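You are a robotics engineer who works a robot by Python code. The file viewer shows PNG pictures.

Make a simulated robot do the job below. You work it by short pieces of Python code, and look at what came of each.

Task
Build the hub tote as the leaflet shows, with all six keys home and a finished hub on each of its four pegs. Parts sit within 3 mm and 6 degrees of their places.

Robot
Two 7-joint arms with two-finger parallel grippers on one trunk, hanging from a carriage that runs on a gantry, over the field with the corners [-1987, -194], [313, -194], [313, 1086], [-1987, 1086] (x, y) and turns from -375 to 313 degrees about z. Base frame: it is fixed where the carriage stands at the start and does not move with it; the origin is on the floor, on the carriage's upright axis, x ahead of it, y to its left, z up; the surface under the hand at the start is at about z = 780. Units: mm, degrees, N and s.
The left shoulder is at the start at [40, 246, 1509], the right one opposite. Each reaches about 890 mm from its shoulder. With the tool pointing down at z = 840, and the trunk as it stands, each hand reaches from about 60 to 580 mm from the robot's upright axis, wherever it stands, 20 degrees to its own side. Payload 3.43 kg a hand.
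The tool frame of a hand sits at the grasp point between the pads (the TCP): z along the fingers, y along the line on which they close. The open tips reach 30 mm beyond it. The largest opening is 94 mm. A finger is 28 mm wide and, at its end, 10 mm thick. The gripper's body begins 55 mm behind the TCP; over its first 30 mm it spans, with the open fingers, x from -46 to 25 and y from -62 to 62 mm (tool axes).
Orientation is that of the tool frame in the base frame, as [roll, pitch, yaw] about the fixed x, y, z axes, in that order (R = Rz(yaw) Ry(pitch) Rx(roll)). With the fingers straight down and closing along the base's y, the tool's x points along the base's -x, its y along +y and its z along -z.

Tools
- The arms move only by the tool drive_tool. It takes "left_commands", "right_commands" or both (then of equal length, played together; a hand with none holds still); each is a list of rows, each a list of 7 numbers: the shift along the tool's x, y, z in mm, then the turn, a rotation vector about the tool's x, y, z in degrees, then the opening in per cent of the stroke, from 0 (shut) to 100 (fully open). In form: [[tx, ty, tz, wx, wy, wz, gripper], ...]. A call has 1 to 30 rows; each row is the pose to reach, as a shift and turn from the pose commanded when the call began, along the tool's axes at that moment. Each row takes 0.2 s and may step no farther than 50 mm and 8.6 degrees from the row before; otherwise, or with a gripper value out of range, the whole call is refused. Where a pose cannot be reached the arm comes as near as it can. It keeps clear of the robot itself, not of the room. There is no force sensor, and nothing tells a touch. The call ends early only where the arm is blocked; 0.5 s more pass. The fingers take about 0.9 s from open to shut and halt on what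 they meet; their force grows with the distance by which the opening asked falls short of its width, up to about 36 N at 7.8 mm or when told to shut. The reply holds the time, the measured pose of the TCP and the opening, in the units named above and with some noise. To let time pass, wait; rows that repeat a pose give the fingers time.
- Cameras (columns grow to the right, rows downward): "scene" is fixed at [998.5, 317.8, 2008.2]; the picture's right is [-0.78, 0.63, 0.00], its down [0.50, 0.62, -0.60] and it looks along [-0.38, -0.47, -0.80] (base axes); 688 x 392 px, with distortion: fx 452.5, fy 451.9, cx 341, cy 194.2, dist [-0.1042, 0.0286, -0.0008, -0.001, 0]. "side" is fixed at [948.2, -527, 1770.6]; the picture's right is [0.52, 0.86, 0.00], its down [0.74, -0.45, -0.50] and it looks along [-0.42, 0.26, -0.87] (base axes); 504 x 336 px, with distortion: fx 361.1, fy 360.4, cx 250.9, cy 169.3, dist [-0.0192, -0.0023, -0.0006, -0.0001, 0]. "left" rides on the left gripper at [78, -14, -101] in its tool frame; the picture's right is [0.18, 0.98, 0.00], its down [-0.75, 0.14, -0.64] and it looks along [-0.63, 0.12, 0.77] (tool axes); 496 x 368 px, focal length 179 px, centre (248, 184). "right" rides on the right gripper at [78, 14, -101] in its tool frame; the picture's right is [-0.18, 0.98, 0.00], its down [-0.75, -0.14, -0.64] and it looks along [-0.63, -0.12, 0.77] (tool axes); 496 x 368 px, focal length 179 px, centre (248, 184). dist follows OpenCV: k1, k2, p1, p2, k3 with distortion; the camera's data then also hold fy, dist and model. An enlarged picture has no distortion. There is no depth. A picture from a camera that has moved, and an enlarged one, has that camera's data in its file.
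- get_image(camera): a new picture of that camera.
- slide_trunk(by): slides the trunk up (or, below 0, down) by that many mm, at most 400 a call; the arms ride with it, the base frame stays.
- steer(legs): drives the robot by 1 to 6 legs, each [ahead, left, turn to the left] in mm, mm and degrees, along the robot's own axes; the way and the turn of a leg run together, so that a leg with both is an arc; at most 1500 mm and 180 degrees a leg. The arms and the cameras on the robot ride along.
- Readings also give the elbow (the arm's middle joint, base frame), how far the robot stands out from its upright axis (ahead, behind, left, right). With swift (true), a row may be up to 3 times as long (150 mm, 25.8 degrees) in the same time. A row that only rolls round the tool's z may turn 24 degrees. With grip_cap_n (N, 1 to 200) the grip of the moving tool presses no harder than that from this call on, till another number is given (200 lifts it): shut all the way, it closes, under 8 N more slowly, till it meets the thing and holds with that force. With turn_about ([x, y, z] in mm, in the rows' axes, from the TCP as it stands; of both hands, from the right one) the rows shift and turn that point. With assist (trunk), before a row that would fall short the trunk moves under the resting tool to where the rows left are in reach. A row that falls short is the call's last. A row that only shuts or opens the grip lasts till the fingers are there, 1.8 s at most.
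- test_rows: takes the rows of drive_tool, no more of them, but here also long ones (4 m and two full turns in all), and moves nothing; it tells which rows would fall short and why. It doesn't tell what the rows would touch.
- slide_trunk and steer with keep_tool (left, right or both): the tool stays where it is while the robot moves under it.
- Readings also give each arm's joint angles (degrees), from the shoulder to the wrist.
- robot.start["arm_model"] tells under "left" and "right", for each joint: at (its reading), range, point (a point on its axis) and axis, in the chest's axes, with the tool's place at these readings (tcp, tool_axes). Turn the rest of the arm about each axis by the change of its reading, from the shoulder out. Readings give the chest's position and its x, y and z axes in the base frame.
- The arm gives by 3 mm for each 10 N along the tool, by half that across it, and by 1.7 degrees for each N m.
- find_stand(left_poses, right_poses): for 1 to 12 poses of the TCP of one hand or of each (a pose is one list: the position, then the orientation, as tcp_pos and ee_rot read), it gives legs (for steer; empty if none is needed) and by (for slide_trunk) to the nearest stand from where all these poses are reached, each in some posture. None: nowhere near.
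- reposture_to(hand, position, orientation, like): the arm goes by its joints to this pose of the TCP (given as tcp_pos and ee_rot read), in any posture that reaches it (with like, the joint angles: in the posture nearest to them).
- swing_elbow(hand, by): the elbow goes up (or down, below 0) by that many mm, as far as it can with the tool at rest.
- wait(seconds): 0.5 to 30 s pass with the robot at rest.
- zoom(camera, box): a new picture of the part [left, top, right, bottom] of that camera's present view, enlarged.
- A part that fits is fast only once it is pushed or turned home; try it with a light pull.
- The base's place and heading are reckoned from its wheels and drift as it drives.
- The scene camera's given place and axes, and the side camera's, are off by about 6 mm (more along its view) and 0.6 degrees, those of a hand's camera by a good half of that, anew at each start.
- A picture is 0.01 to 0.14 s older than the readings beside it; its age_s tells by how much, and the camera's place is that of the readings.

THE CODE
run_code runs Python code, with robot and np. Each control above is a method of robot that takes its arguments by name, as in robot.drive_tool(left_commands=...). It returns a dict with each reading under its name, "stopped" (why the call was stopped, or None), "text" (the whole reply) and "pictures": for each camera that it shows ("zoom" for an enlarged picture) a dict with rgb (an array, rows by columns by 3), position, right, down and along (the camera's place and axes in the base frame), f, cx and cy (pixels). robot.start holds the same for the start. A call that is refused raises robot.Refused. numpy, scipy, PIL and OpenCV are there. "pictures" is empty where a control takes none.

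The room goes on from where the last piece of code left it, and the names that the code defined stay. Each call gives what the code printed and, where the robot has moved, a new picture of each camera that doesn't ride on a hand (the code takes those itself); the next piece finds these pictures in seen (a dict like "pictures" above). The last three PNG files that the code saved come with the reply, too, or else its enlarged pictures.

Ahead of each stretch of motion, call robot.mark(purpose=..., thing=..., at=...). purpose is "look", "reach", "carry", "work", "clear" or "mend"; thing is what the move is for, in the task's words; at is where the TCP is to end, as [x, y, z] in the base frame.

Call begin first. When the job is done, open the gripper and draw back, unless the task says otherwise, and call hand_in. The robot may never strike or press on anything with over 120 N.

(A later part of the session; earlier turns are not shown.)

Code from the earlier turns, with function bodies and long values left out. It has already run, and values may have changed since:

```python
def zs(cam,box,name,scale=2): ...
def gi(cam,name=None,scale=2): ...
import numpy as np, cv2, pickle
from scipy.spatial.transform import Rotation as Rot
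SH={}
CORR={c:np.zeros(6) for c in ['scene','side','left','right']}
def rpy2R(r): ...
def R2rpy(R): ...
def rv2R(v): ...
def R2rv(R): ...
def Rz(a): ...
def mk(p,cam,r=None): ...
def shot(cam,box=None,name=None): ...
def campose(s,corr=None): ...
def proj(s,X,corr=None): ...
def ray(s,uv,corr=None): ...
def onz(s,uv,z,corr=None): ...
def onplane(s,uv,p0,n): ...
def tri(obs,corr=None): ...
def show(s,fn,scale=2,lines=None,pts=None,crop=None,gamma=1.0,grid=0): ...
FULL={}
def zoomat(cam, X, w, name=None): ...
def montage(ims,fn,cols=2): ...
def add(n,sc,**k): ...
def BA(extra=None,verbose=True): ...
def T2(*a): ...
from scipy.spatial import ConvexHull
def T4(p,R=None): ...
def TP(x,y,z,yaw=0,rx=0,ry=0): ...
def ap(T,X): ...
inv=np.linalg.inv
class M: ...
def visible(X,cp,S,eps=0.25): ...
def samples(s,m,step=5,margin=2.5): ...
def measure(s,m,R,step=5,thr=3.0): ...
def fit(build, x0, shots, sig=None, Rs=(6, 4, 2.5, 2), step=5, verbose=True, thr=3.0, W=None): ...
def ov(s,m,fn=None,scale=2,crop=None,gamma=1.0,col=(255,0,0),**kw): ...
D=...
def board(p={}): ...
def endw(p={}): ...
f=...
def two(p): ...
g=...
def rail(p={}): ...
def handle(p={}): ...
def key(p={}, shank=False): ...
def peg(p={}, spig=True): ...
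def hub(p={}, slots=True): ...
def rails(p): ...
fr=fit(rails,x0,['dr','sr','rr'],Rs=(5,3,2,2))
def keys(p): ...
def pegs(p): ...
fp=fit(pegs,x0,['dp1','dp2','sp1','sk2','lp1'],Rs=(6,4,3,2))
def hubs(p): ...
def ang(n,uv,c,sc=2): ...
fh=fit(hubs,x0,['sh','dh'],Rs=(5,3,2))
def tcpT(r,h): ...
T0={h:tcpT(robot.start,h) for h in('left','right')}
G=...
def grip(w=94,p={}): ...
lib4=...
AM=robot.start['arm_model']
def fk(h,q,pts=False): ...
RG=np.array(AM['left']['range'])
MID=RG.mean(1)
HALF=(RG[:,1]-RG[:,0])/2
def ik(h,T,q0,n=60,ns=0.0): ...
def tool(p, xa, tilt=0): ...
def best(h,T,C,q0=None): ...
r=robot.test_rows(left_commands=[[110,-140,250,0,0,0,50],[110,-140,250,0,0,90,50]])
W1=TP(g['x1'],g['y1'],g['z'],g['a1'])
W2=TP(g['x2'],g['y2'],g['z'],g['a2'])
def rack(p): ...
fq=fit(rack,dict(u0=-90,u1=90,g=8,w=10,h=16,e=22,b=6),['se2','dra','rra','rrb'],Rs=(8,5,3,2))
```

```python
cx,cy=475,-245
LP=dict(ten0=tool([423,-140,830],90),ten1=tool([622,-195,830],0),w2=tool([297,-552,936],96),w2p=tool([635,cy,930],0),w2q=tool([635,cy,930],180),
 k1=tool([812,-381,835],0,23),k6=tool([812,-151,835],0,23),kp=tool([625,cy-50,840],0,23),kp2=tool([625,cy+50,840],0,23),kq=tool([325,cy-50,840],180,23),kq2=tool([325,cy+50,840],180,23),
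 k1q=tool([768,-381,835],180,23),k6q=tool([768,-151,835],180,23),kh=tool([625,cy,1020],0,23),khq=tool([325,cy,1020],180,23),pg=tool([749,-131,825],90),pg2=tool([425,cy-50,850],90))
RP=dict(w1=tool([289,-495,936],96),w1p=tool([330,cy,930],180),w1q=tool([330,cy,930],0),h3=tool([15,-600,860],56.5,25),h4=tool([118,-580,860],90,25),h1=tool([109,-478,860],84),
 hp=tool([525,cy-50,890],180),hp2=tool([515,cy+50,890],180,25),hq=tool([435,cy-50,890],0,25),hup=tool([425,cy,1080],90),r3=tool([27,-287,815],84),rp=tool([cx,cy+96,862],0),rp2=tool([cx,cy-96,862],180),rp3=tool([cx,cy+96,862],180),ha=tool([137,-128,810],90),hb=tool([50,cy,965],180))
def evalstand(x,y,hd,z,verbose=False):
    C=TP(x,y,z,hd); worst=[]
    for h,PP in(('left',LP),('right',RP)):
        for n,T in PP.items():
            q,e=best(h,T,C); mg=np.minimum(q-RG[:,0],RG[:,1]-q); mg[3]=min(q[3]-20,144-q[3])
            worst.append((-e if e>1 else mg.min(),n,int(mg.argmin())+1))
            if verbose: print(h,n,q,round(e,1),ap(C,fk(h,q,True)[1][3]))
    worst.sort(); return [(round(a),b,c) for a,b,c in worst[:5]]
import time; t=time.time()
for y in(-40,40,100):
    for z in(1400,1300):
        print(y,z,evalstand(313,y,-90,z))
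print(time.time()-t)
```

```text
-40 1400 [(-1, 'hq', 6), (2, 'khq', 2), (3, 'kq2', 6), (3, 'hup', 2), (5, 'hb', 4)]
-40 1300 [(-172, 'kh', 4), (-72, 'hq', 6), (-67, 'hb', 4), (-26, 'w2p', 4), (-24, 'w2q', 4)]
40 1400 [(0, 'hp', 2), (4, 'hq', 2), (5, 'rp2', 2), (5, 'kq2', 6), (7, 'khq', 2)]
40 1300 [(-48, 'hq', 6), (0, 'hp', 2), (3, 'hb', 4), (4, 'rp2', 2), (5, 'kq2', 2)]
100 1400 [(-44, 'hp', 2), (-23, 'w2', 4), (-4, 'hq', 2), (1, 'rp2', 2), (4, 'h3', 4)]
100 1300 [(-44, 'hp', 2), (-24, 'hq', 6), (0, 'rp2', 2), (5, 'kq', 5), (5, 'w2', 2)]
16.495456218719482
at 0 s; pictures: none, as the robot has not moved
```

```python
for y,hd,z in[(10,-90,1430),(20,-82,1430),(40,-75,1430),(10,-75,1430),(40,-80,1380),(60,-70,1400),(10,-80,1470)]:
    print(y,hd,z,evalstand(313,y,hd,z))
def p6(T): return [float(v) for v in np.r_[T[:3,3],R2rpy(T[:3,:3])]]
r=robot.find_stand(left_poses=[p6(LP[k]) for k in 'ten0 ten1 w2 w2p k1 k6 kp kq kq2 k1q khq pg2'.split()],right_poses=[p6(RP[k]) for k in 'w1 w1p h3 h4 hp hp2 hq r3 rp rp2 ha hb'.split()])
print(r['text'])
```

```text
10 -90 1430 [(2, 'hp', 2), (4, 'hq', 2), (5, 'khq', 2), (6, 'hup', 2), (7, 'rp2', 2)]
20 -82 1430 [(-3, 'w2', 2), (0, 'khq', 2), (6, 'hq', 6), (7, 'hp', 2), (10, 'kq2', 6)]
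40 -75 1430 [(-151, 'w2', 4), (-61, 'khq', 6), (0, 'k1', 4), (4, 'hq', 6), (11, 'hp', 5)]
10 -75 1430 [(-125, 'w2', 4), (-69, 'khq', 6), (2, 'hq', 6), (5, 'k1', 4), (9, 'hb', 4)]
40 -80 1380 [(-49, 'w2', 4), (-6, 'hq', 6), (0, 'khq', 2), (3, 'kq2', 6), (7, 'hb', 4)]
60 -70 1400 [(-202, 'w2', 4), (-71, 'khq', 6), (-2, 'k1', 4), (3, 'hq', 5), (7, 'hb', 4)]
10 -80 1470 [(-86, 'w2', 4), (-42, 'khq', 6), (2, 'k1', 4), (7, 'hq', 2), (8, 'hp', 2)]
legs: None
by: None
at 0 s; pictures: scene, side
```

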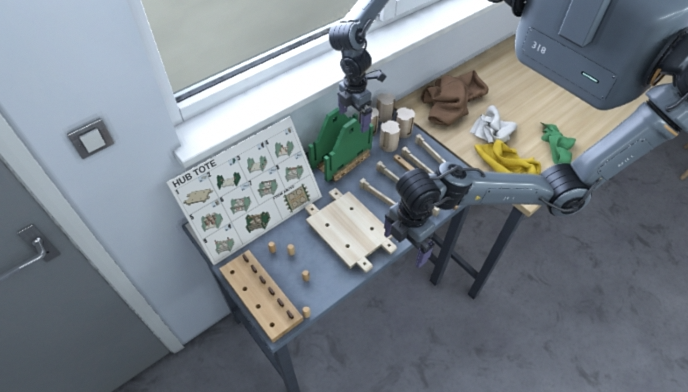

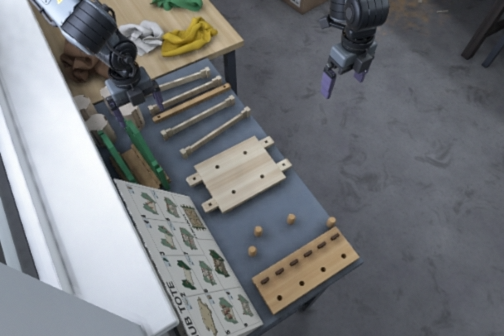

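```python
lib5=r'''
ST={'r':robot.start}; E=np.eye(4)   # E: readings frame -> my measuring frame
GR={'left':94.,'right':94.}; TC={}
def meas(h): return E@tcpT(ST['r'],h)
def chestT():
    r=ST['r']; return E@T4(r['chest position'],np.array(r['chest axes']).T)
def upd(r,quiet=False):
    if 'left_tcp_pos' in r: ST['r']={k:v for k,v in r.items() if k!='pictures'}
    if r.get('stopped'): print('STOPPED:',r['stopped']); print(r['text'])
    return r
def desc(T):
    R=T[:3,:3]; xa=np.degrees(np.arctan2(R[0,1],-R[1,1]))*1.0
    xa=np.degrees(np.arctan2(R[0,1],-R[1,1])); Q=Rz(-xa)@R
    return f"p={T[:3,3]} xa={xa:.2f} tilt={np.degrees(np.arcsin(-Q[0,2])):.2f} side={np.degrees(np.arcsin(-Q[1,2])):.2f}"
def st(hs=('left','right')):
    r=ST['r']
    for h in hs: print(h,desc(meas(h)),'w',r[h+'_grip_width'],'q',r[h+'_joint angles'])
    print('t',r['t'],'chest',r['chest position'],'base',r['robot x, y, heading'])
def traj(T0,wps,g0,v=40.,w=7.5,sm=1.6):
    # wps: list of (T,{v,w,g,hold}); speeds per row; g: opening in mm ordered at the start of that leg
    ts=[0.];Ts=[T0];gs=[]
    for wp in wps:
        T,o=wp if isinstance(wp,tuple) else (wp,{})
        d=np.linalg.norm(T[:3,3]-Ts[-1][:3,3]); a=np.linalg.norm(R2rv(Ts[-1][:3,:3].T@T[:3,:3]))
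        if 'g' in o: gs.append((ts[-1],o['g']))
        ts.append(ts[-1]+max(d/o.get('v',v),a/o.get('w',w),o.get('n',0),1e-3)); Ts.append(T)
    ts=np.array(ts); Pp=np.array([T[:3,3] for T in Ts]); from scipy.spatial.transform import Slerp
    sl=Slerp(ts,Rot.from_matrix([T[:3,:3] for T in Ts])); tot=ts[-1]+sm; n=max(int(np.ceil(tot-1e-6)),1); out=[]
    for k in range(1,n+1):
        t=k*tot/n; tt=np.clip(t-np.linspace(0,sm,9),0,ts[-1])
        p=np.array([np.interp(tt,ts,Pp[:,i]).mean() for i in range(3)]); g=g0
        for tg,gg in gs:
            if t-sm/2>tg or k==n: g=gg
        out.append((T4(p,sl(tt).mean().as_matrix()),g))
    return out
def torows(T0,tr):
    rows=[]
    for T,g in tr:
        d=inv(T0)@T; rows.append([round(float(x),3) for x in np.r_[d[:3,3],R2rv(d[:3,:3]),np.clip(g/94*100,0,100)]])
    return rows
def plan(h,wps,frm=None,**k):
    T0=frm if frm is not None else TC[h]
    return (T0,traj(T0,wps,GR[h],**k))
def run(left=None,right=None,test=False,dl=0,dr=0,**kw):
    pl={h:p for h,p in(('left',left),('right',right)) if p is not None}
    trs={h:[(p[0],GR[h])]*(dl if h=='left' else dr)+list(p[1]) for h,p in pl.items()}; n=max(len(t) for t in trs.values())
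    for h in trs: trs[h]+=[trs[h][-1]]*(n-len(trs[h]))
    if test:
        idx=np.unique(np.round(np.linspace(0,n-1,min(n,30))).astype(int))
        r=robot.test_rows(**{h+'_commands':torows(pl[h][0],[trs[h][i] for i in idx]) for h in pl}); print('test',n,'rows:',r['text']); return r
    T0={h:pl[h][0] for h in pl}
    for i in range(0,n,30):
        r=upd(robot.drive_tool(**{h+'_commands':torows(T0[h],trs[h][i:i+30]) for h in pl},**kw))
        for h in pl: T0[h],GR[h]=trs[h][i:i+30][-1]; TC[h]=T0[h]
        if r.get('stopped') or 'short' in r['text']:
            print(r['text'])
            for h in pl: TC[h]=meas(h)
            raise RuntimeError('move ended early')
    return r
def gripto(h,g,**kw):
    r=upd(robot.drive_tool(**{h+'_commands':[[0,0,0,0,0,0,float(g/94*100)]]},**kw)); GR[h]=g; return r
def sh(T,dx=0,dy=0,dz=0): return T4([dx,dy,dz])@T
def about(T,p,rv): return T4(p)@T4([0,0,0],rv2R(rv))@T4(-np.array(p,float))@T
def mark(purpose,thing,T): robot.mark(purpose=purpose,thing=thing,at=[round(float(v),1) for v in (inv(E)@T)[:3,3]])
# clearance check
def boxpts(V,d=6):
    lo,hi=V.min(0),V.max(0); g=[np.linspace(lo[i],hi[i],max(2,int((hi[i]-lo[i])/d)+1)) for i in range(3)]
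    X=np.stack(np.meshgrid(*g,indexing='ij'),-1).reshape(-1,3); H=ConvexHull(V).equations; s=(X@H[:,:3].T+H[:,3]).max(1)
    return np.r_[X[(s<1e-6)&(s>-d)],V]
_GP={}
def grippts(h,w):
    k=(h,round(w))
    if k not in _GP:
        m=M(); f=M()
        for s in(1,-1):
            f.box(-13,13,s*w/2,s*(w/2+10),5,30); f.box(-14,14,s*w/2,s*(w/2+13),-45,5); m.box(-15,15,s*w/2,s*(w/2+15),-68,-43)
        m.box(-25,25,-49,49,-105,-55); m.box(-46,-20,-16,16,-100,-58); m.cyl([0,0],37,-140,-105)
        cy=14 if h=='right' else -14; m.box(66,104,cy-17,cy+19 if h=='right' else cy+17,-130,-88); m.box(30,80,min(0,cy)-7,max(0,cy)+7,-128,-108)
        m.cyl([0,0],50,-232,-150)
        _GP[k]=(np.concatenate([boxpts(V,4) for V in f.S]),np.concatenate([boxpts(V) for V in m.S]))
    return _GP[k]
ENV={}
def setenv(n,m):
    ENV[n]=[(V.min(0),V.max(0),np.unique(np.round(ConvexHull(V).equations,5),axis=0)) for V in m.S]
def dist(X,n):
    b=99.
    for lo,hi,H in ENV[n]:
        k=((X>lo-40)&(X<hi+40)).all(1)
        if k.any(): b=min(b,(X[k]@H[:,:3].T+H[:,3]).max(1).min())
    return b
def clear(h,pl,held=None,w=None,lim=20,skip=()):
    T0,tr=pl; res={}; HP=np.concatenate([boxpts(V) for V in held.S]) if held is not None else None; prev=T0
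    for i,(T,g) in enumerate(tr):
        for TT in(T4((T[:3,3]+prev[:3,3])/2,prev[:3,:3]@rv2R(R2rv(prev[:3,:3].T@T[:3,:3])/2)),T):
            f,b=grippts(h,w if w is not None else g)
            for nm,X in(('finger',f),('body',b),('held',HP)):
                if X is None: continue
                X=ap(TT,X)
                for n in ENV:
                    if n in skip: continue
                    d=dist(X,n)
                    if d<res.get((nm,n),(lim,0))[0]: res[(nm,n)]=(round(float(d),1),i)
        prev=T
    print(h,len(tr),'rows; near:',{f'{a}-{b}':v for (a,b),v in res.items()})
def arm(h,pl):
    C=chestT(); q=np.array(ST['r'][h+'_joint angles']); mg=99; emax=0
    for T,g in pl[1]:
        q,e=ik(h,inv(C)@T,q,20,0.1); emax=max(emax,e); mg=min(mg,np.minimum(q-RG[:,0],RG[:,1]-q).min())
    print(h,'ik err',round(emax,1),'margin',round(mg,1),'q',q,'elbow',ap(C,fk(h,q,True)[1][3]))
def bx(*a): m=M(); m.box(*a); return m
'''
open('lib5.py','w').write(lib5); exec(lib5)
ZT=777.6
setenv('table',bx(-900,884,-655,-113,ZT-40,ZT)); setenv('sill',bx(-600,815,-700,-594,1050,1080)); setenv('wall',bx(-900,1500,-700,-654,0,1050))
m=M(); m.S=[np.array([[x,y,z] for x in(451,876) for y,z in[(-440,ZT),(-590,1041),(-600,ZT)]],float)]; setenv('leaflet',m)
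setenv('holder',bx(765,871,-407,-124,ZT,803)); setenv('rack',bx(-91,91,-99,23,-7,18).tf(W1))
OBJ={'board':TP(f['x'],f['y'],f['z'],f['yaw']),'end1':W1,'end2':W2,'handle':TP(fr['hx_'],fr['hy_'],ZT+9,fr['ha'])}
for i in range(4):
    OBJ[f'rail{i}']=TP(fr[f'x{i}'],fr[f'y{i}'],ZT,fr[f'a{i}']); OBJ[f'peg{i}']=TP(fp[f'x{i}'],fp[f'y{i}'],fp['z']); OBJ[f'hub{i}']=TP(fh[f'x{i}'],fh[f'y{i}'],fh['z'],fh[f'a{i}'])
for i in range(6): OBJ[f'key{i}']=TP(790.0,-266.36,819.4,0.06)@TP(0,(i-2.5)*46.1,0)
def model(n): return {'boa':board,'end':endw,'han':handle,'rai':rail,'peg':peg,'hub':hub,'key':key}[n[:3]]()
def place(n,T=None):
    if T is not None: OBJ[n]=T
    m=model(n)
    if n=='board':
        for k in(1,-1): m.box(-65,-35,k*150,k*155,-12,-2); m.box(35,65,k*150,k*155,-12,-2); m.box(-90,90,k*78,k*102,-33,-14)
    setenv(n,m.tf(OBJ[n]))
for n in OBJ: place(n)
# sweep of the hands during the arc
vx,vy=234,256
for h in('left','right'):
    tr=[]
    for s in np.linspace(0,1,25)[1:]:
        th=-np.pi/2*s; V=np.array([[np.sin(th),-(1-np.cos(th))],[1-np.cos(th),np.sin(th)]])/th; d=V@[vx*s,vy*s]
        tr.append((TP(d[0],d[1],0,np.degrees(th))@T0[h],94))
    clear(h,(T0[h],tr),lim=39); print(d,tr[-1][0][:3,3])
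```

```text
left 24 rows; near: {}
[311.94  14.01] [ 306.94 -520.39 1126.3 ]
right 24 rows; near: {}
[311.94  14.01] [-148.86 -287.29 1058.  ]
at 0 s; pictures: none, as the robot has not moved
```

```python
robot.mark(purpose='reach',thing='floor board of the tote',at=[523,-405,822])
r=upd(robot.steer(legs=[[228,250,-90]])); print(r['text']); st()
```

```text
t: 4.1
left_tcp_pos: [310.5, -521.6, 1125.1]
left_ee_rot: [180.0, 0.0, 91.1]
left_grip_width: 94.1
left_joint angles: [29.8, -11.5, -29.8, 76.1, 17.9, -108.2, 14.3]
left_elbow: [474.7, -211.9, 1236.6]
right_tcp_pos: [-147.7, -297.1, 1057.6]
right_ee_rot: [179.9, 0.0, 91.1]
right_grip_width: 94.1
right_joint angles: [-11.3, 73.7, -10.8, 110.2, -74.2, -22.8, 106.9]
right_elbow: [-265.5, -49.0, 1403.4]
trunk travel left (down, up): [-662.0, 119.0]
robot x, y, heading: [304.9, 14.1, -89.0]
stands out: [581.0, 94.0, 314.0, 646.0]
chest position: [305.5, 14.0, 1508.8]
chest axes: [[0.0193, -0.9998, 0.0], [0.9998, 0.0193, 0.0], [0.0, 0.0, 1.0]]
cut short: leg 1
left p=[ 310.5 -521.6 1125.1] xa=91.10 tilt=-0.00 side=0.00 w 94.1 q [29.8, -11.5, -29.8, 76.1, 17.9, -108.2, 14.3]
right p=[-147.7 -297.1 1057.6] xa=91.10 tilt=-0.00 side=0.10 w 94.1 q [-11.3, 73.7, -10.8, 110.2, -74.2, -22.8, 106.9]
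t 4.1 chest [305.5, 14.0, 1508.8] base [304.9, 14.1, -89.0]
at 4 s; pictures: scene, side
```

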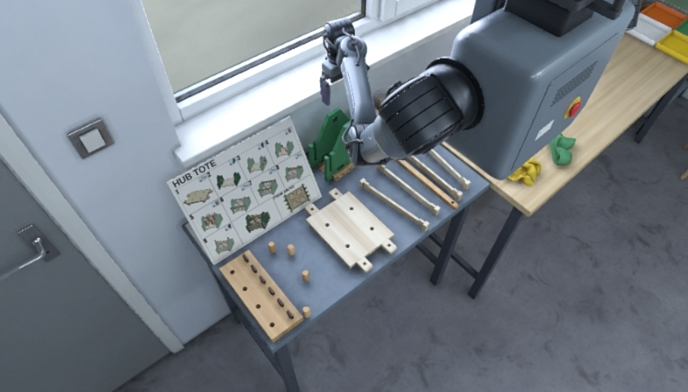

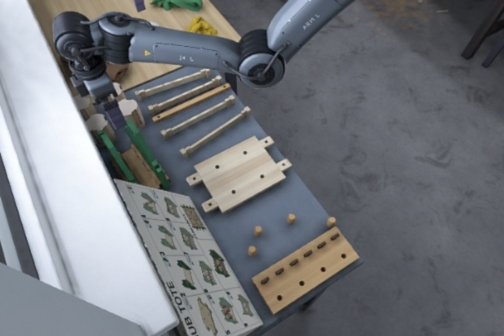

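```python
for h in('left','right'):
    for nm,s,rd in(('start',SH[h+'0'],robot.start),('now',shot(h,None,h+'1'),ST['r']),('again',shot(h),ST['r'])):
        X=inv(tcpT(rd,h))@T4(s['pos'],s['R']); print(h,nm,X[:3,3],R2rpy(X[:3,:3]),s['pos'])
show('left1','a.png',2); show('right1','b.png',2)
```

```text
left start [  77.4   -13.02 -101.72] [-39.94  -0.12  79.39] [ 457.   -18.2 1228. ]
left now [  78.96  -12.79 -102.8 ] [-39.95   0.06  79.5 ] [ 296.2 -442.9 1227.9]
left again [  78.96  -12.79 -102.8 ] [-39.95   0.06  79.5 ] [ 296.2 -442.9 1227.9]
right start [  77.43   15.63 -100.16] [-39.83   0.09 100.57] [ 223.7 -445.  1158. ]
right now [  77.97   12.77 -100.58] [-39.89  -0.15 100.48] [-136.6 -218.9 1158.2]
right again [  77.97   12.77 -100.58] [-39.89  -0.15 100.48] [-136.6 -218.9 1158.2]
at 4 s; pictures: a.png, b.png
```

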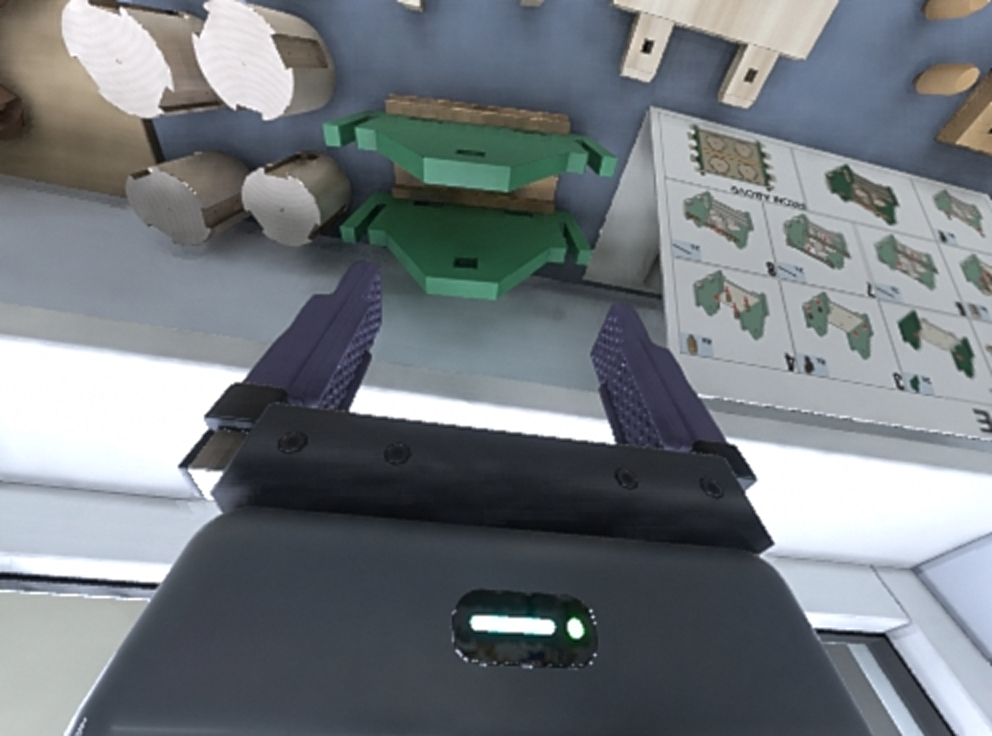

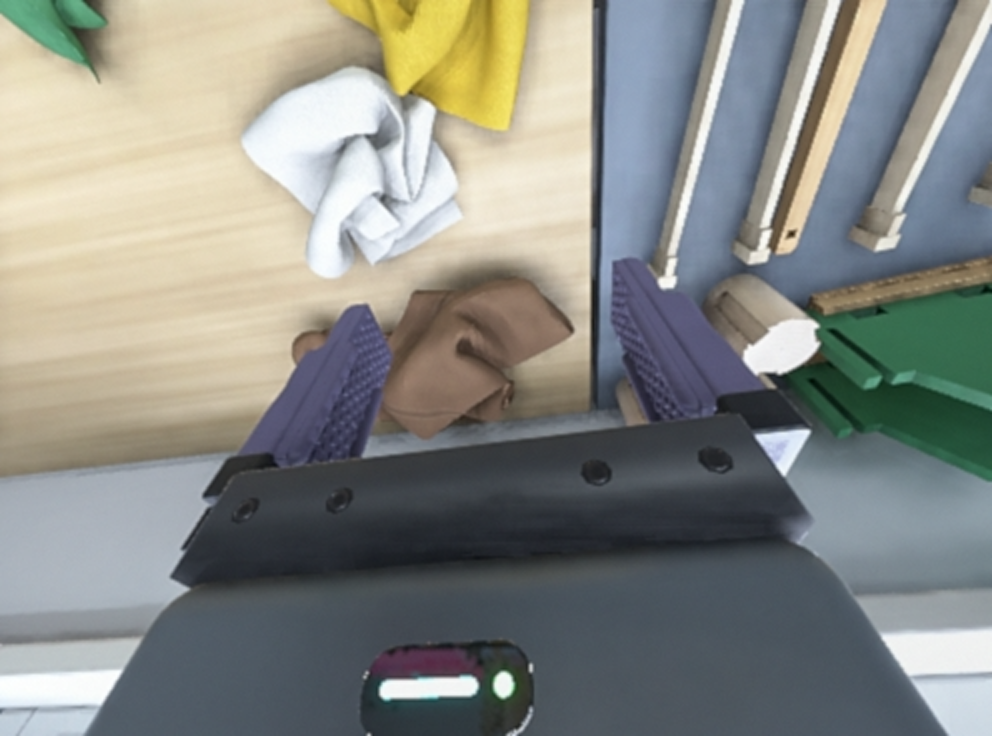

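```python
lib6=r'''
EPC=np.array([400,-250,900.]); EP={0:np.zeros(6),1:np.zeros(6)}; CUR={'ep':1}
def P6(v): return T4(v[:3],cv2.Rodrigues(np.radians(np.asarray(v[3:],float)))[0])
def ET(v): return T4(EPC)@P6(v)@T4(-EPC)
_mk=mk
def campose(s,corr=None):
    c=(corr or CORR)[s['cam']]; T=T4(s['pos'],s['R'])@P6(c)
    if s['cam'] in('left','right'): T=ET(EP[s.get('ep',0)])@T@P6(s.get('nz',np.zeros(6)))
    return T[:3,3],T[:3,:3]
def shot(cam,box=None,name=None):
    if box is None: r=robot.get_image(camera=cam); s=mk(r['pictures'][cam],cam)
    else: r=robot.zoom(camera=cam,box=[int(round(b)) for b in box]); s=mk(r['pictures']['zoom'],cam)
    s['ep']=CUR['ep']; s['t']=ST['r']['t']
    if name: SH[name]=s
    return s
def zoomon(cam,X,name=None,pad=1.12,wmin=0):
    # enlargement that frames the base points X
    s=shot(cam) if cam in('left','right') or cam not in FULL else FULL[cam]; FULL[cam]=s
    H,W=s['rgb'].shape[:2]; X=np.atleast_2d(X); p,R=campose(s); X=X[((X-p)@R)[:,2]>5]; u=np.clip(proj(s,X),0,[W,H]); lo,hi=u.min(0),u.max(0); c=(lo+hi)/2
    w=min(max((hi[0]-lo[0])*pad,(hi[1]-lo[1])*pad*W/H,W/6+1,wmin),W); h=w*H/W
    l=min(max(c[0]-w/2,0),W-w); t=min(max(c[1]-h/2,0),H-h)
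    z=shot(cam,[l,t,l+w,t+h],name) if w<W*0.93 else s
    if name: SH[name]=z
    return z
def verts(n,T=None): return ap(OBJ[n] if T is None else T,np.concatenate(model(n).S))
MT={'left':[], 'right':[]}
def mount(h):
    sg=-1 if h=='left' else 1
    R=np.array([[-0.1838*sg,0.983,0],[-0.7535,-0.141*sg,-0.6421],[-0.6312,-0.1178*sg,0.7666]]).T; U,_,Vt=np.linalg.svd(R)
    return T4(MP[h],U@Vt)
MP={'left':np.array([77.8,-14.2,-101.3]),'right':np.array([77.8,14.2,-101.3])}
def tcpof(s): return ET(EP[s.get('ep',0)])@T4(s['pos'],s['R'])@inv(mount(s['cam']))
def true(h):
    s=shot(h); FULL[h]=s; X=inv(tcpT(ST['r'],h))@T4(s['pos'],s['R']); MT[h].append((ST['r']['t'],X[:3,3],R2rv(mount(h)[:3,:3].T@X[:3,:3]))); return tcpof(s)
def gripocc(h,w):
    m=M()
    for s in(1,-1): m.box(-14.5,14.5,s*(w/2-0.5),s*(w/2+11.5),5,31.5,False); m.box(-15.5,15.5,s*(w/2-0.8),s*(w/2+15),-45,6,False); m.box(-17,17,s*w/2,s*(w/2+17),-68,-42,False)
    m.box(-25,25,-50,50,-106,-53.5,False); m.box(-47,-20,-17,17,-100,-57,False); m.cyl([0,0],39,-140,-105,False); m.cyl([0,0],52,-235,-145,False); return m
def armocc(h):
    T,Ps,Ax=fk(h,ST['r'][h+'_joint angles'],True); Ps=ap(chestT(),Ps); m=M()
    Z=np.random.RandomState(0).randn(40,3); Z/=np.linalg.norm(Z,axis=1)[:,None]
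    for a,b,r in((1,2,95),(2,3,70),(3,4,62),(4,5,62)): m.S.append(np.r_[Ps[a]+Z*r,Ps[b]+Z*r])
    return m
def robocc(cam):
    m=M()
    for h in('left','right'):
        m=m+gripocc(h,ST['r'][h+'_grip_width']).tf(meas(h) if cam!=h else tcpof(FULL[h]))
        if cam!=h: m=m+armocc(h)+bx(62,106,-34,34,-132,-86).occ().tf(meas(h))
    return m
def adjust(views,prior,Rs=(4,2.5,2),step=5,thr=3.0,verbose=True,apply=True,links=None):
    # views: (shot, {name:(model,pose)}, occluder); free: names in prior -> (sigma6[,mean6]); a name may be a camera, 'E<k>', 'n<shot id>' or a thing
    names=list(prior); par={}; mean={}; sig={}
    for n in names:
        pr=prior[n]; sg,mu=(pr if isinstance(pr,tuple) else (pr,None)); sig[n]=np.array(sg,float)
        par[n]=CORR[n].copy() if n in CORR else EP[int(n[1:])].copy() if n[0]=='E' else np.zeros(6)
        mean[n]=par[n].copy() if mu is None else np.array(mu,float)
    free=[(n,i) for n in names for i in range(6) if sig[n][i]>0]; col={k:j for j,k in enumerate(free)}
    def camT(s):
        T=T4(s['pos'],s['R'])@P6(par.get(s['cam'],CORR[s['cam']]))
        if s['cam'] in('left','right'): e=s.get('ep',0); T=ET(par.get(f'E{e}',EP[e]))@T@P6(par.get(s.get('nid'),s.get('nz',np.zeros(6))))
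        return T
    def objT(n,T):
        if callable(T): return T(par)
        return T@P6(par[n]) if n in par else T
    def fake(s):
        T=camT(s); z=dict(s); z.update(cam='_',pos=T[:3,3],R=T[:3,:3]); return z
    CORR['_']=np.zeros(6)
    for R in Rs:
        B=[]
        for s,items,occ in views:
            if 'flt' not in s: s['flt']=cv2.GaussianBlur(s['rgb'].astype(np.float32),(0,0),0.7)
            z=fake(s); ms={n:m.tf(objT(n,T)) for n,(m,T) in items.items()}; allS=[V for m in ms.values() for V in m.S]+(occ.S if occ is not None else [])
            for n,m in ms.items():
                m.S=allS; I,T,u,nn,w=measure(z,m,R*s.get('rs',1),step,thr)
                if len(I)<1: continue
                Eg=m.segs(z['pos']); X=ap(inv(objT(n,items[n][1])),Eg[I,0]*(1-T[:,None])+Eg[I,1]*T[:,None])
                dep=[k for k in [s['cam'],n]+([f"E{s.get('ep',0)}",s.get('nid')] if s['cam'] in('left','right') else [])+list((links or {}).get(n,[])) if k in par]
                B.append((s,n,items[n][1],X,u,nn,w*s.get('wt',1),list(dict.fromkeys(dep))))
        def res(b):
            s,n,T,X,u,nn,w,dep=b; return ((proj(fake(s),ap(objT(n,T),X))-u)*nn).sum(1)*w
        c=max(R/4,0.5)
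        for it in range(4):
            A=np.diag([1/sig[n][i]**2 for n,i in free]); gq=np.array([(par[n][i]-mean[n][i])/sig[n][i]**2 for n,i in free])
            for b in B:
                r=res(b); ks=[(n,i) for n in b[7] for i in range(6) if (n,i) in col]
                if not ks: continue
                J=[]
                for n,i in ks: par[n][i]+=0.01; J.append((res(b)-r)/0.01); par[n][i]-=0.01
                J=np.array(J).T; wt=1/(1+(r/c)**2); j=[col[k] for k in ks]
                A[np.ix_(j,j)]+=J.T@(J*wt[:,None]); gq[j]+=J.T@(wt*r)
            dx=np.linalg.solve(A,gq)
            for (n,i),d in zip(free,dx): par[n][i]-=d
    sd=dict(zip(free,np.sqrt(np.diag(np.linalg.inv(A)))))
    if verbose:
        print(' '.join(f"{b[0]['cam'][:2]}/{b[1]}:{len(b[3])}:{np.median(np.abs(res(b))):.2f}" for b in B))
        for n in names: print(' ',n,par[n],'+-',np.array([sd.get((n,i),0) for i in range(6)]))
    del CORR['_']
    global E
    if apply:
        for n in names:
            if n in CORR: CORR[n]=par[n]
            elif n[0]=='E': EP[int(n[1:])]=par[n]
        for s,_,_ in views:
            if s.get('nid') in par: s['nz']=par[s['nid']]
        E=ET(EP[CUR['ep']])
    out={n:objT(n,T) for s,items,occ in views for n,(m,T) in items.items()}; out['par']=par
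    return out
def items(*ns): return {n:(model(n),OBJ[n]) for n in ns}
def others(*ns):
    m=M()
    for n in OBJ:
        if n not in ns: m=m+model(n).occ().tf(OBJ[n])
    return m
def world(ns=None):
    m=M()
    for n in (ns or OBJ): m=m+model(n).tf(OBJ[n])
    return m
def pd(T): return f"{T[:3,3]} yaw={np.degrees(np.arctan2(T[1,0],T[0,0])):.2f} up={np.degrees(T[:2,2])}"
'''
open('lib6.py','w').write(lib6); exec(lib6)
SH['left1']['ep']=1; SH['right1']['ep']=1
zoomon('left',np.r_[verts('end1'),verts('end2')],'l1a'); zoomon('left',np.r_[verts('hub0'),verts('hub1'),verts('hub2'),verts('hub3')],'l1b'); zoomon('left',ap(OBJ['board'],[[-90,-155,0],[90,-155,0],[90,-90,0],[-90,-90,0]]),'l1c')
zoomon('right',np.r_[verts('rail3'),verts('rail1')],'r1a'); zoomon('right',np.r_[verts('hub0'),verts('end1')],'r1b')
zoomon('scene',np.r_[verts('rail0'),verts('rail2')],'s1a'); zoomon('scene',verts('board'),'s1b'); zoomon('side',np.r_[verts('rail0'),verts('rail3')],'d1a')
montage([ov('l1a',world(),None,1.8),ov('l1b',world(),None,1.8),ov('r1a',world(),None,1.8),ov('r1b',world(),None,1.8)],'a.png')
```

```text
at 4 s; pictures: a.png
```

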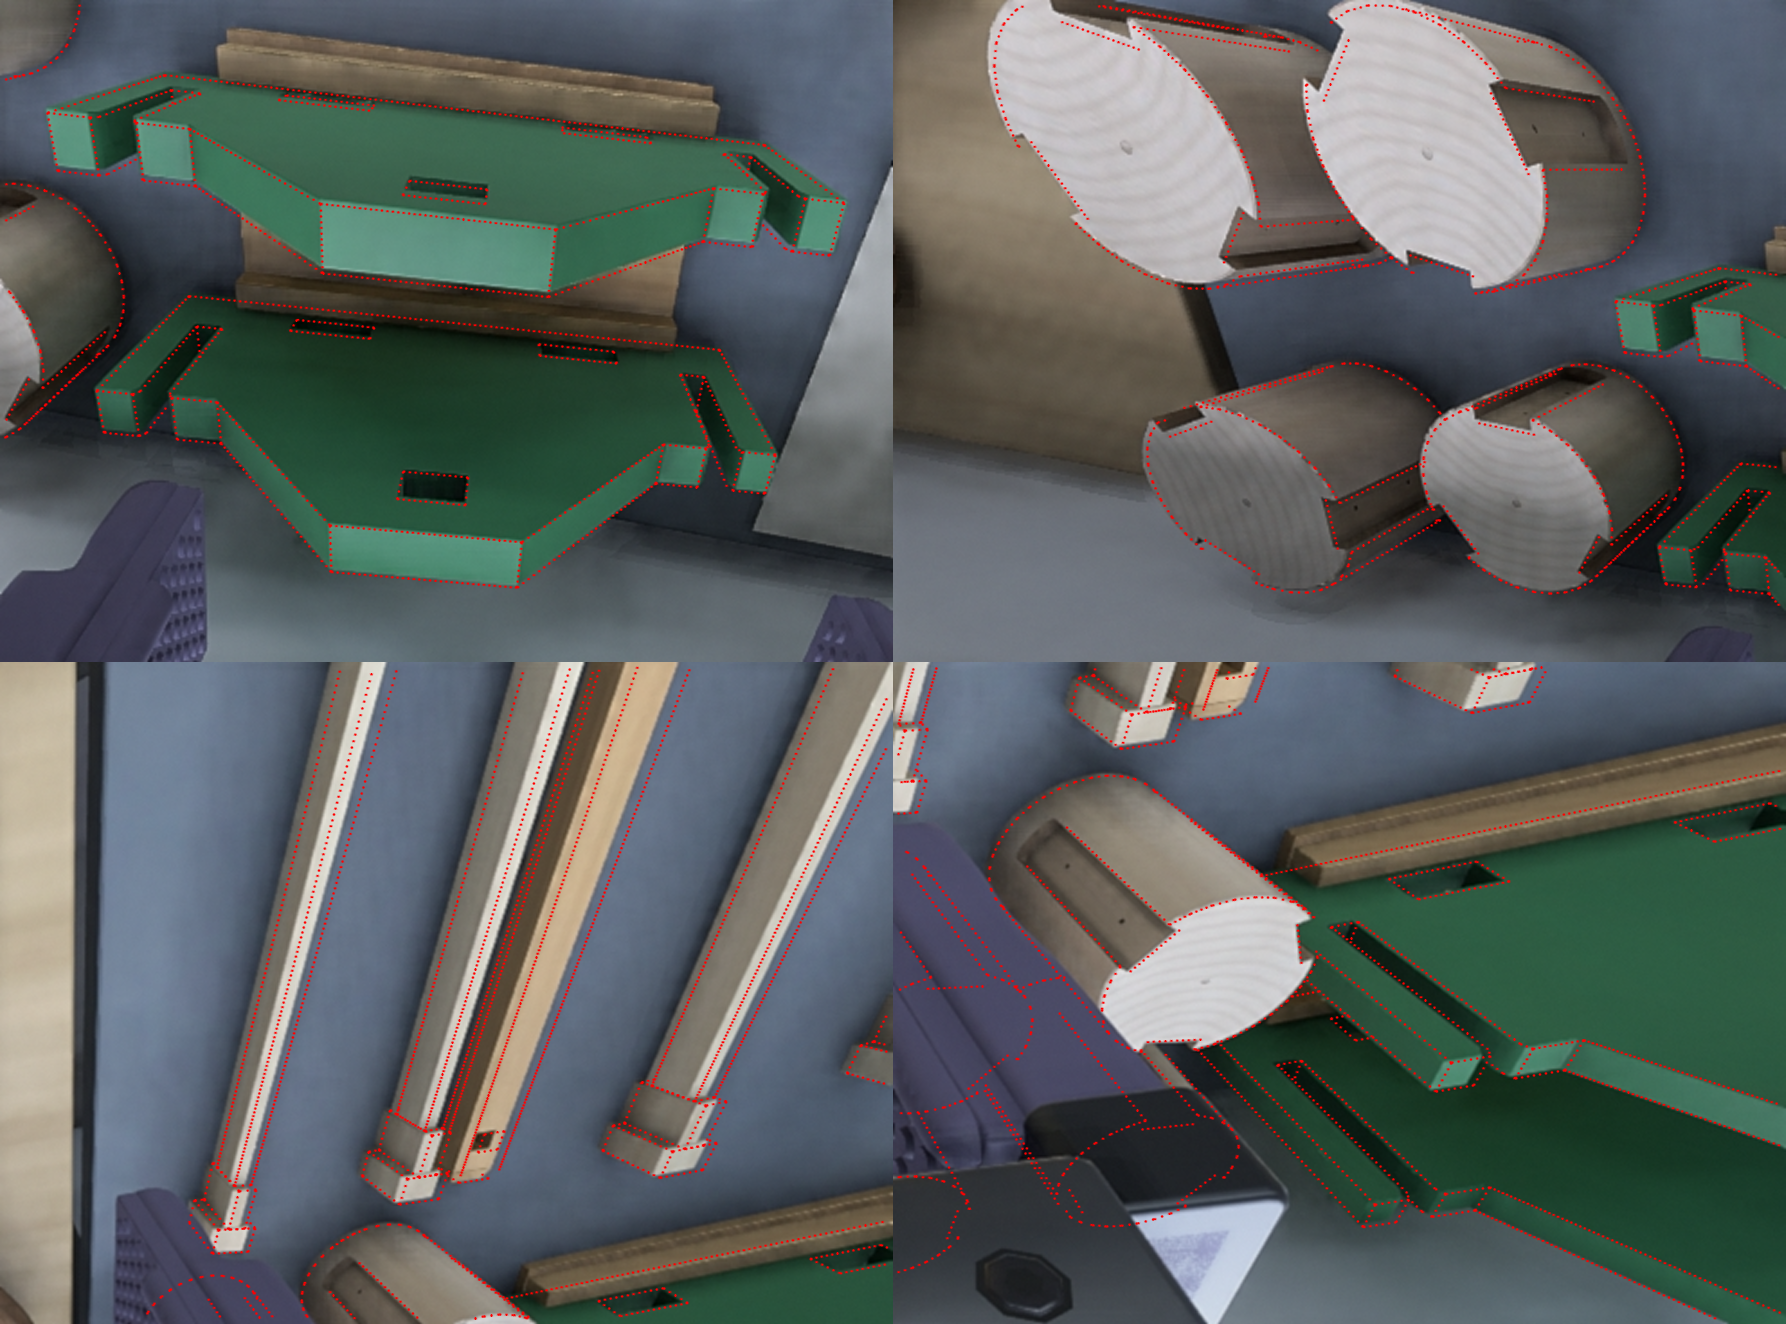

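```python
true('left'); true('right')
rk=bx(-91,91,8,18,-7,18).tf(W1).occ()+bx(-91,91,-68,-58,-7,18).tf(W1).occ()+bx(-91,91,-18,-8,-7,18).tf(W1).occ()
leaf=M(); leaf.S=[np.array([[x,y,z] for x in(451,876) for y,z in[(-440,ZT),(-590,1041),(-600,ZT)]],float)]
FIX=rk+leaf+bx(-600,815,-700,-594,1050,1080).occ()
def occ0(cam):
    m=M()
    for h in T0: m=m+gripocc(h,94).tf(T0[h])
    return m
grp=lambda n:{'rai':'zr','han':'zr','hub':'zh','peg':'zp','key':'zk','end':'ze','boa':'zb'}[n[:3]]
def its(ns):
    o={}
    for n in ns:
        o[n]=(model(n),(lambda par,n=n,T=OBJ[n].copy():T4([0,0,par[grp(n)][2] if grp(n) in par else 0])@T@P6(par.get(n,np.zeros(6)))))
    return o
RL=[f'rail{i}' for i in range(4)]+['handle']; HB=[f'hub{i}' for i in range(4)]; PG=[f'peg{i}' for i in range(4)]; KY=[f'key{i}' for i in range(6)]; EN=['end1','end2']
old={'sb':['board'],'db':['board'],'rb':['board'],'lb':['board']+PG[:3],'se':EN+HB,'se2':EN,'re':EN,'de':EN,'sh':HB,'dh':HB,'dr':RL,'sr':RL,'rr':RL[:2],'dp1':PG,'dp2':PG,'sp1':PG,'sk2':PG+KY,'lp1':PG[:3],'dk1':KY,'dk2':KY,'sk1':KY,'lk1':KY[:3]}
new={'l1a':EN,'l1b':HB,'l1c':['board'],'r1a':RL,'r1b':EN+['hub0'],'s1a':RL,'s1b':['board'],'d1a':RL}
VW={n:(ns,FIX+occ0(SH[n]['cam'])) for n,ns in old.items()}; VW.update({n:(ns,FIX+robocc(SH[n]['cam'])) for n,ns in new.items()})
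for n in VW:
    if SH[n]['cam'] in('left','right'): SH[n]['nid']=f"n{SH[n]['cam'][0]}{SH[n].get('ep',0)}"
def glob(skip=(),Rs=(4,2.5,2),verbose=False):
    pr={}
    for c in('scene','side'): pr[c]=(np.array([4,4,7,.4,.4,.4])*3,np.zeros(6))
    for c in('left','right'): pr[c]=(np.array([2,2,3,.25,.25,.25]),np.zeros(6))
    for e in EP:
        if e>0: pr[f'E{e}']=(np.array([10,10,0,0,0,1.]),np.zeros(6))
    vs=[]; ln={}
    for n,(ns,occ) in VW.items():
        ns=[k for k in ns if k not in skip and (n,k) not in skip]
        if not ns: continue
        vs.append((SH[n],its(ns),occ))
        if 'nid' in SH[n]: pr[SH[n]['nid']]=(np.array([.15,.15,.15,.03,.03,.03]),np.zeros(6))
        for k in ns: pr[k]=[10,10,0,0,0,0 if k[:3]=='peg' else 3]; pr[grp(k)]=[0,0,10,0,0,0]; ln[k]=[grp(k)]
    o=adjust(vs,pr,Rs=Rs,links=ln,step=7,verbose=verbose)
    for k in ln: place(k,o[k])
    return o
t=time.time(); o=glob(skip=RL,Rs=(5,3,2)); o=glob(Rs=(3,2,2),verbose=True); print(time.time()-t)
for n in OBJ: print(n,pd(OBJ[n]))
montage([ov('l1a',world(),None,1.8),ov('l1b',world(),None,1.8),ov('r1a',world(),None,1.8),ov('d1a',world(),None,1.8)],'a.png')
```

```text
sc/board:330:0.14 si/board:331:0.17 ri/board:299:0.22 le/board:226:0.15 le/peg0:38:0.09 le/peg1:38:0.11 le/peg2:34:0.09 sc/end1:179:0.16 sc/end2:146:0.17 sc/hub0:90:0.18 sc/hub1:79:0.13 sc/hub2:75:0.20 sc/hub3:48:0.15 sc/end1:195:0.25 sc/end2:112:0.22 ri/end1:199:0.22 ri/end2:221:0.23 si/end1:173:0.29 si/end2:154:0.18 sc/hub0:115:0.16 sc/hub1:104:0.13 sc/hub2:99:0.21 sc/hub3:50:0.15 si/hub0:37:0.23 si/hub1:19:0.15 si/hub2:38:0.19 si/hub3:67:0.20 si/rail0:131:0.13 si/rail1:136:0.15 si/rail2:114:0.14 si/rail3:83:0.20 si/handle:114:0.17 sc/rail0:86:0.21 sc/rail1:65:0.22 sc/rail2:39:0.19 sc/rail3:91:0.24 sc/handle:26:0.15 ri/rail0:222:0.13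 ri/rail1:84:0.18 si/peg0:34:0.17 si/peg1:37:0.16 si/peg2:35:0.09 si/peg2:33:0.10 si/peg3:35:0.11 sc/peg0:39:0.06 sc/peg1:39:0.11 sc/peg2:39:0.19 sc/peg2:37:0.18 sc/peg3:37:0.09 sc/key1:11:0.72 sc/key2:30:0.74 sc/key3:30:0.70 sc/key4:30:0.67 sc/key5:33:0.70 le/peg0:49:0.16 le/peg1:46:0.12 le/peg2:41:0.13 si/key0:32:0.60 si/key1:30:0.50 si/key2:30:0.78 si/key3:30:0.56 si/key4:19:0.55 si/key1:7:0.48 si/key2:30:0.54 si/key3:30:0.59 si/key4:31:0.59 si/key5:33:0.61 sc/key0:29:0.66 sc/key1:30:0.75 sc/key2:30:0.64 sc/key3:30:0.58 sc/key4:10:0.37 le/key0:35:0.27 le/key1:36:0.50 le/key2:36:0.48 le/end1:269:0.34 le/end2:247:0.22 le/hub0:112:0.24 le/hub1:126:0.16 le/hub2:94:0.17 le/hub3:85:0.23 le/board:246:0.19 ri/rail0:13:0.39 ri/rail1:178:0.18 ri/rail2:175:0.15 ri/rail3:154:0.15 ri/handle:175:0.09 ri/end1:162:0.20 ri/end2:106:0.24 ri/hub0:90:0.34 sc/rail0:177:0.18 sc/rail1:102:0.16 sc/rail2:84:0.17 sc/rail3:72:0.24 sc/handle:81:0.10 sc/board:348:0.14 si/rail0:152:0.17 si/rail1:152:0.11 si/rail2:124:0.12 si/rail3:106:0.20 si/handle:125:0.15
  scene [ 1.2  -1.73  0.3   0.72  0.4   0.08] +- [2.43 1.66 1.43 0.03 0.09 0.11]
  side [ 1.38 -2.82 -5.9  -0.05  0.27  0.16] +- [1.98 1.6  1.44 0.03 0.07 0.12]
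  left [ 0.06 -0.2  -2.09  0.21 -0.19  0.22] +- [1.2  1.32 1.71 0.03 0.09 0.11]
  right [ 0.23  0.58  3.32  0.13  0.3  -0.  ] +- [1.2  1.31 1.7  0.04 0.09 0.11]
  E1 [ 0.08 -1.31  0.    0.    0.   -0.01] +- [1.75 1.9  0.   0.   0.   0.04]
  board [-0.25  0.01  0.    0.    0.   -0.01] +- [1.3  1.18 0.   0.   0.   0.14]
  zb [0.   0.   0.25 0.   0.   0.  ] +- [0.   0.   1.63 0.   0.   0.  ]
  nr0 [-0.14 -0.    0.12  0.   -0.03 -0.02] +- [0.14 0.14 0.14 0.03 0.03 0.03]
  nl0 [ 0.16 -0.02 -0.01 -0.    0.    0.05] +- [0.14 0.14 0.14 0.03 0.03 0.03]
  peg0 [-0.22 -0.09  0.    0.    0.    0.  ] +- [1.33 1.4  0.   0.   0.   0.  ]
  zp [0.   0.   0.23 0.   0.   0.  ] +- [0.   0.   1.64 0.   0.   0.  ]
  peg1 [-0.23 -0.07  0.    0.    0.    0.  ] +- [1.31 1.34 0.   0.   0.   0.  ]
  peg2 [-0.2  -0.06  0.    0.    0.    0.  ] +- [1.31 1.37 0.   0.   0.   0.  ]
  end1 [-0.32  0.1   0.    0.    0.   -0.02] +- [1.4  1.2  0.   0.   0.   0.14]
  ze [0.   0.   0.32 0.   0.   0.  ] +- [0.   0.   1.63 0.   0.   0.  ]
  end2 [-0.36  0.08  0.    0.    0.   -0.02] +- [1.48 1.2  0.   0.   0.   0.14]
  hub0 [-0.21  0.28  0.    0.    0.   -0.05] +- [1.3  1.44 0.   0.   0.   0.21]
  zh [0.   0.   0.34 0.   0.   0.  ] +- [0.   0.   1.64 0.   0.   0.  ]
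  hub1 [ 0.16  0.34  0.    0.    0.   -0.02] +- [1.42 1.45 0.   0.   0.   0.28]
  hub2 [-0.37  0.16  0.    0.    0.   -0.02] +- [1.57 1.44 0.   0.   0.   0.3 ]
  hub3 [ 0.14  0.36  0.    0.    0.   -0.02] +- [1.33 1.52 0.   0.   0.   0.37]
  rail0 [-1.19  0.6   0.    0.    0.   -0.03] +- [1.3  1.19 0.   0.   0.   0.14]
  zr [0.   0.   1.49 0.   0.   0.  ] +- [0.   0.   1.63 0.   0.   0.  ]
  rail1 [-1.21  0.71  0.    0.    0.    0.01] +- [1.3  1.24 0.   0.   0.   0.14]
  rail2 [-1.43  1.05  0.    0.    0.    0.17] +- [1.3  1.35 0.   0.   0.   0.15]
  rail3 [-1.59  0.8   0.    0.    0.    0.28] +- [1.31 1.44 0.   0.   0.   0.15]
  handle [-2.    0.4   0.    0.    0.    0.08] +- [1.3  1.32 0.   0.   0.   0.14]
  peg3 [-0.13 -0.05  0.    0.    0.    0.  ] +- [1.34 1.46 0.   0.   0.   0.  ]
  key0 [-0.24 -0.08  0.    0.    0.   -0.06] +- [1.33 1.53 0.   0.   0.   0.6 ]
  zk [0.   0.   0.29 0.   0.   0.  ] +- [0.   0.   1.64 0.   0.   0.  ]
  key1 [-0.27 -0.09  0.    0.    0.    0.14] +- [1.32 1.52 0.   0.   0.   0.55]
  key2 [-0.21 -0.24  0.    0.    0.   -0.23] +- [1.31 1.52 0.   0.   0.   0.48]
  key3 [-0.23 -0.12  0.    0.    0.    0.  ] +- [1.31 1.52 0.   0.   0.   0.52]
  key4 [-0.17 -0.09  0.    0.    0.   -0.23] +- [1.32 1.52 0.   0.   0.   0.65]
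  key5 [-0.18 -0.13  0.    0.    0.   -0.08] +- [1.33 1.53 0.   0.   0.   0.69]
  nl1 [-0.16  0.02  0.    0.01 -0.01 -0.05] +- [0.14 0.14 0.14 0.03 0.03 0.03]
  nr1 [ 0.14  0.   -0.12  0.    0.04  0.02] +- [0.14 0.14 0.14 0.03 0.03 0.03]
7.510984182357788
board [ 471.5  -271.94  813.19] yaw=0.09 up=[0. 0.]
end1 [ 288.17 -494.04  787.34] yaw=5.74 up=[0. 0.]
end2 [ 295.78 -569.71  787.34] yaw=5.69 up=[0. 0.]
handle [ 134.6  -264.61  788.09] yaw=0.50 up=[0. 0.]
rail0 [ 295.51 -256.12  779.09] yaw=8.76 up=[0. 0.]
peg0 [ 702.43 -367.52  826.61] yaw=0.00 up=[0. 0.]
hub0 [ 108.9  -476.36  873.88] yaw=24.34 up=[0. 0.]
rail1 [ 210.19 -277.19  779.09] yaw=3.08 up=[0. 0.]
peg1 [ 662.36 -323.45  826.61] yaw=0.00 up=[0. 0.]
hub1 [  16.81 -493.35  873.88] yaw=84.15 up=[0. 0.]
rail2 [  98.79 -271.38  779.09] yaw=0.00 up=[0. 0.]
peg2 [ 680.42 -223.38  826.61] yaw=0.00 up=[0. 0.]
hub2 [  14.13 -601.93  873.88] yaw=-3.61 up=[0. 0.]
rail3 [  26.15 -285.78  779.09] yaw=-5.90 up=[0. 0.]
peg3 [ 747.58 -131.24  826.61] yaw=0.00 up=[0. 0.]
hub3 [ 117.81 -581.6   873.88] yaw=89.52 up=[0. 0.]
key0 [ 788.23 -381.91  821.19] yaw=-0.33 up=[0. 0.]
key1 [ 788.17 -335.84  821.19] yaw=-0.37 up=[0. 0.]
key2 [ 788.28 -289.79  821.19] yaw=-0.40 up=[0. 0.]
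key3 [ 788.33 -243.72  821.19] yaw=-0.62 up=[0. 0.]
key4 [ 788.44 -197.12  821.19] yaw=-0.59 up=[0. 0.]
key5 [ 788.4  -151.31  821.19] yaw=-0.20 up=[0. 0.]
at 4 s; pictures: a.png
```

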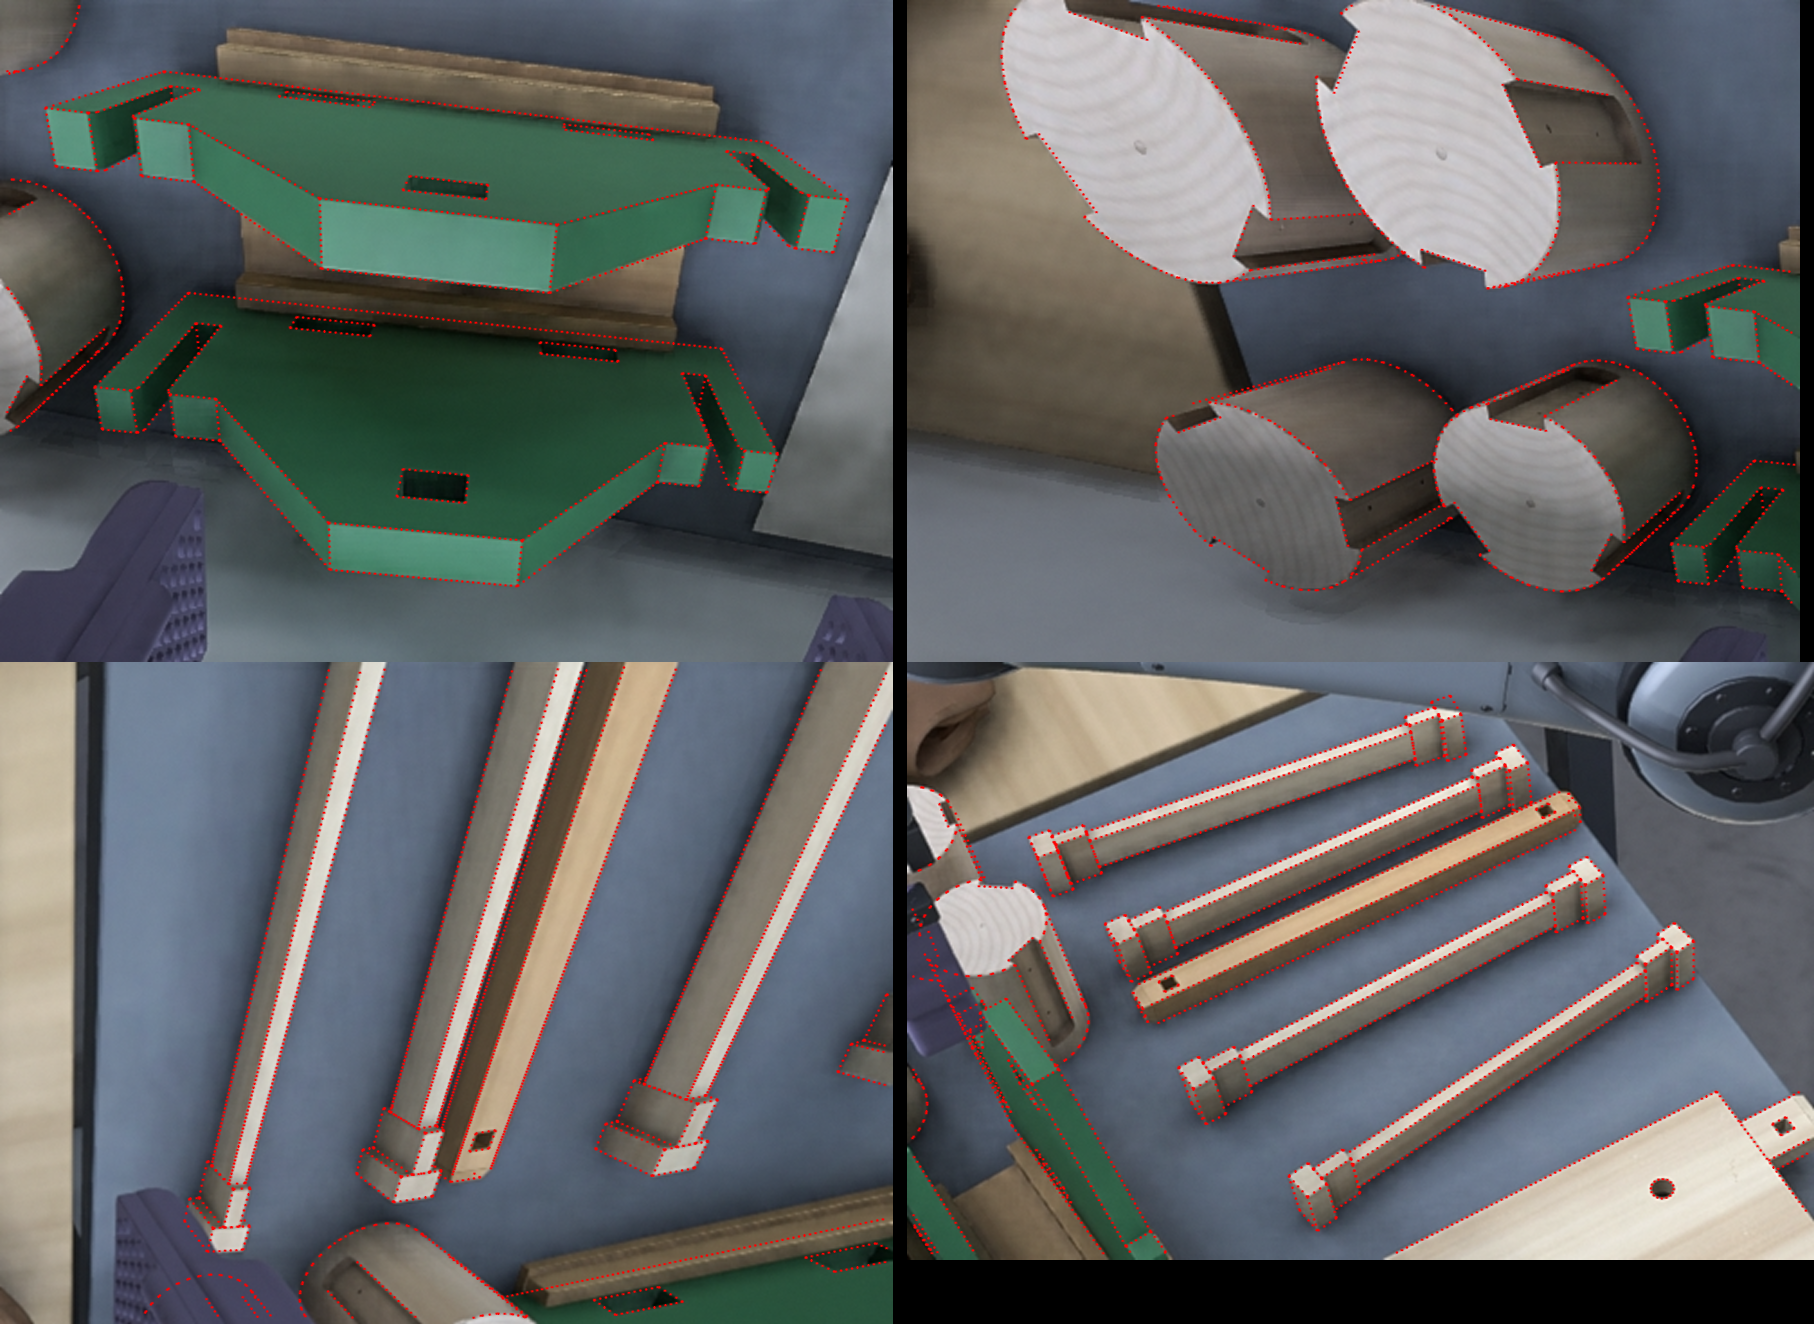

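```python
ims=[]
for h in('left','right'):
    T=true(h)
    for k in(-1,1):
        n=f'tip{h[0]}{k}'; zoomon(h,ap(T,[[14,k*45,32],[-14,k*45,32],[14,k*58,5],[-14,k*45,5]]),n)
        ims.append(show(n,None,1.8,gamma=.55,lines=[ap(T,[[12.5,k*47,0],[12.5,k*47,30],[-12.5,k*47,30],[-12.5,k*47,0]]),ap(T,[[12.5,k*47,30],[12.5,k*57,30],[12.5,k*57,5]])]))
montage(ims,'a.png'); print(MT)
```

```text
{'left': [(4.1, array([  78.96,  -12.79, -102.8 ]), array([-0.  , -0.01,  0.11])), (4.1, array([  78.96,  -12.79, -102.8 ]), array([-0.  , -0.01,  0.11]))], 'right': [(4.1, array([  77.97,   12.77, -100.58]), array([ 0.06, -0.05, -0.19])), (4.1, array([  77.97,   12.77, -100.58]), array([ 0.06, -0.05, -0.19]))]}
at 4 s; pictures: a.png
```

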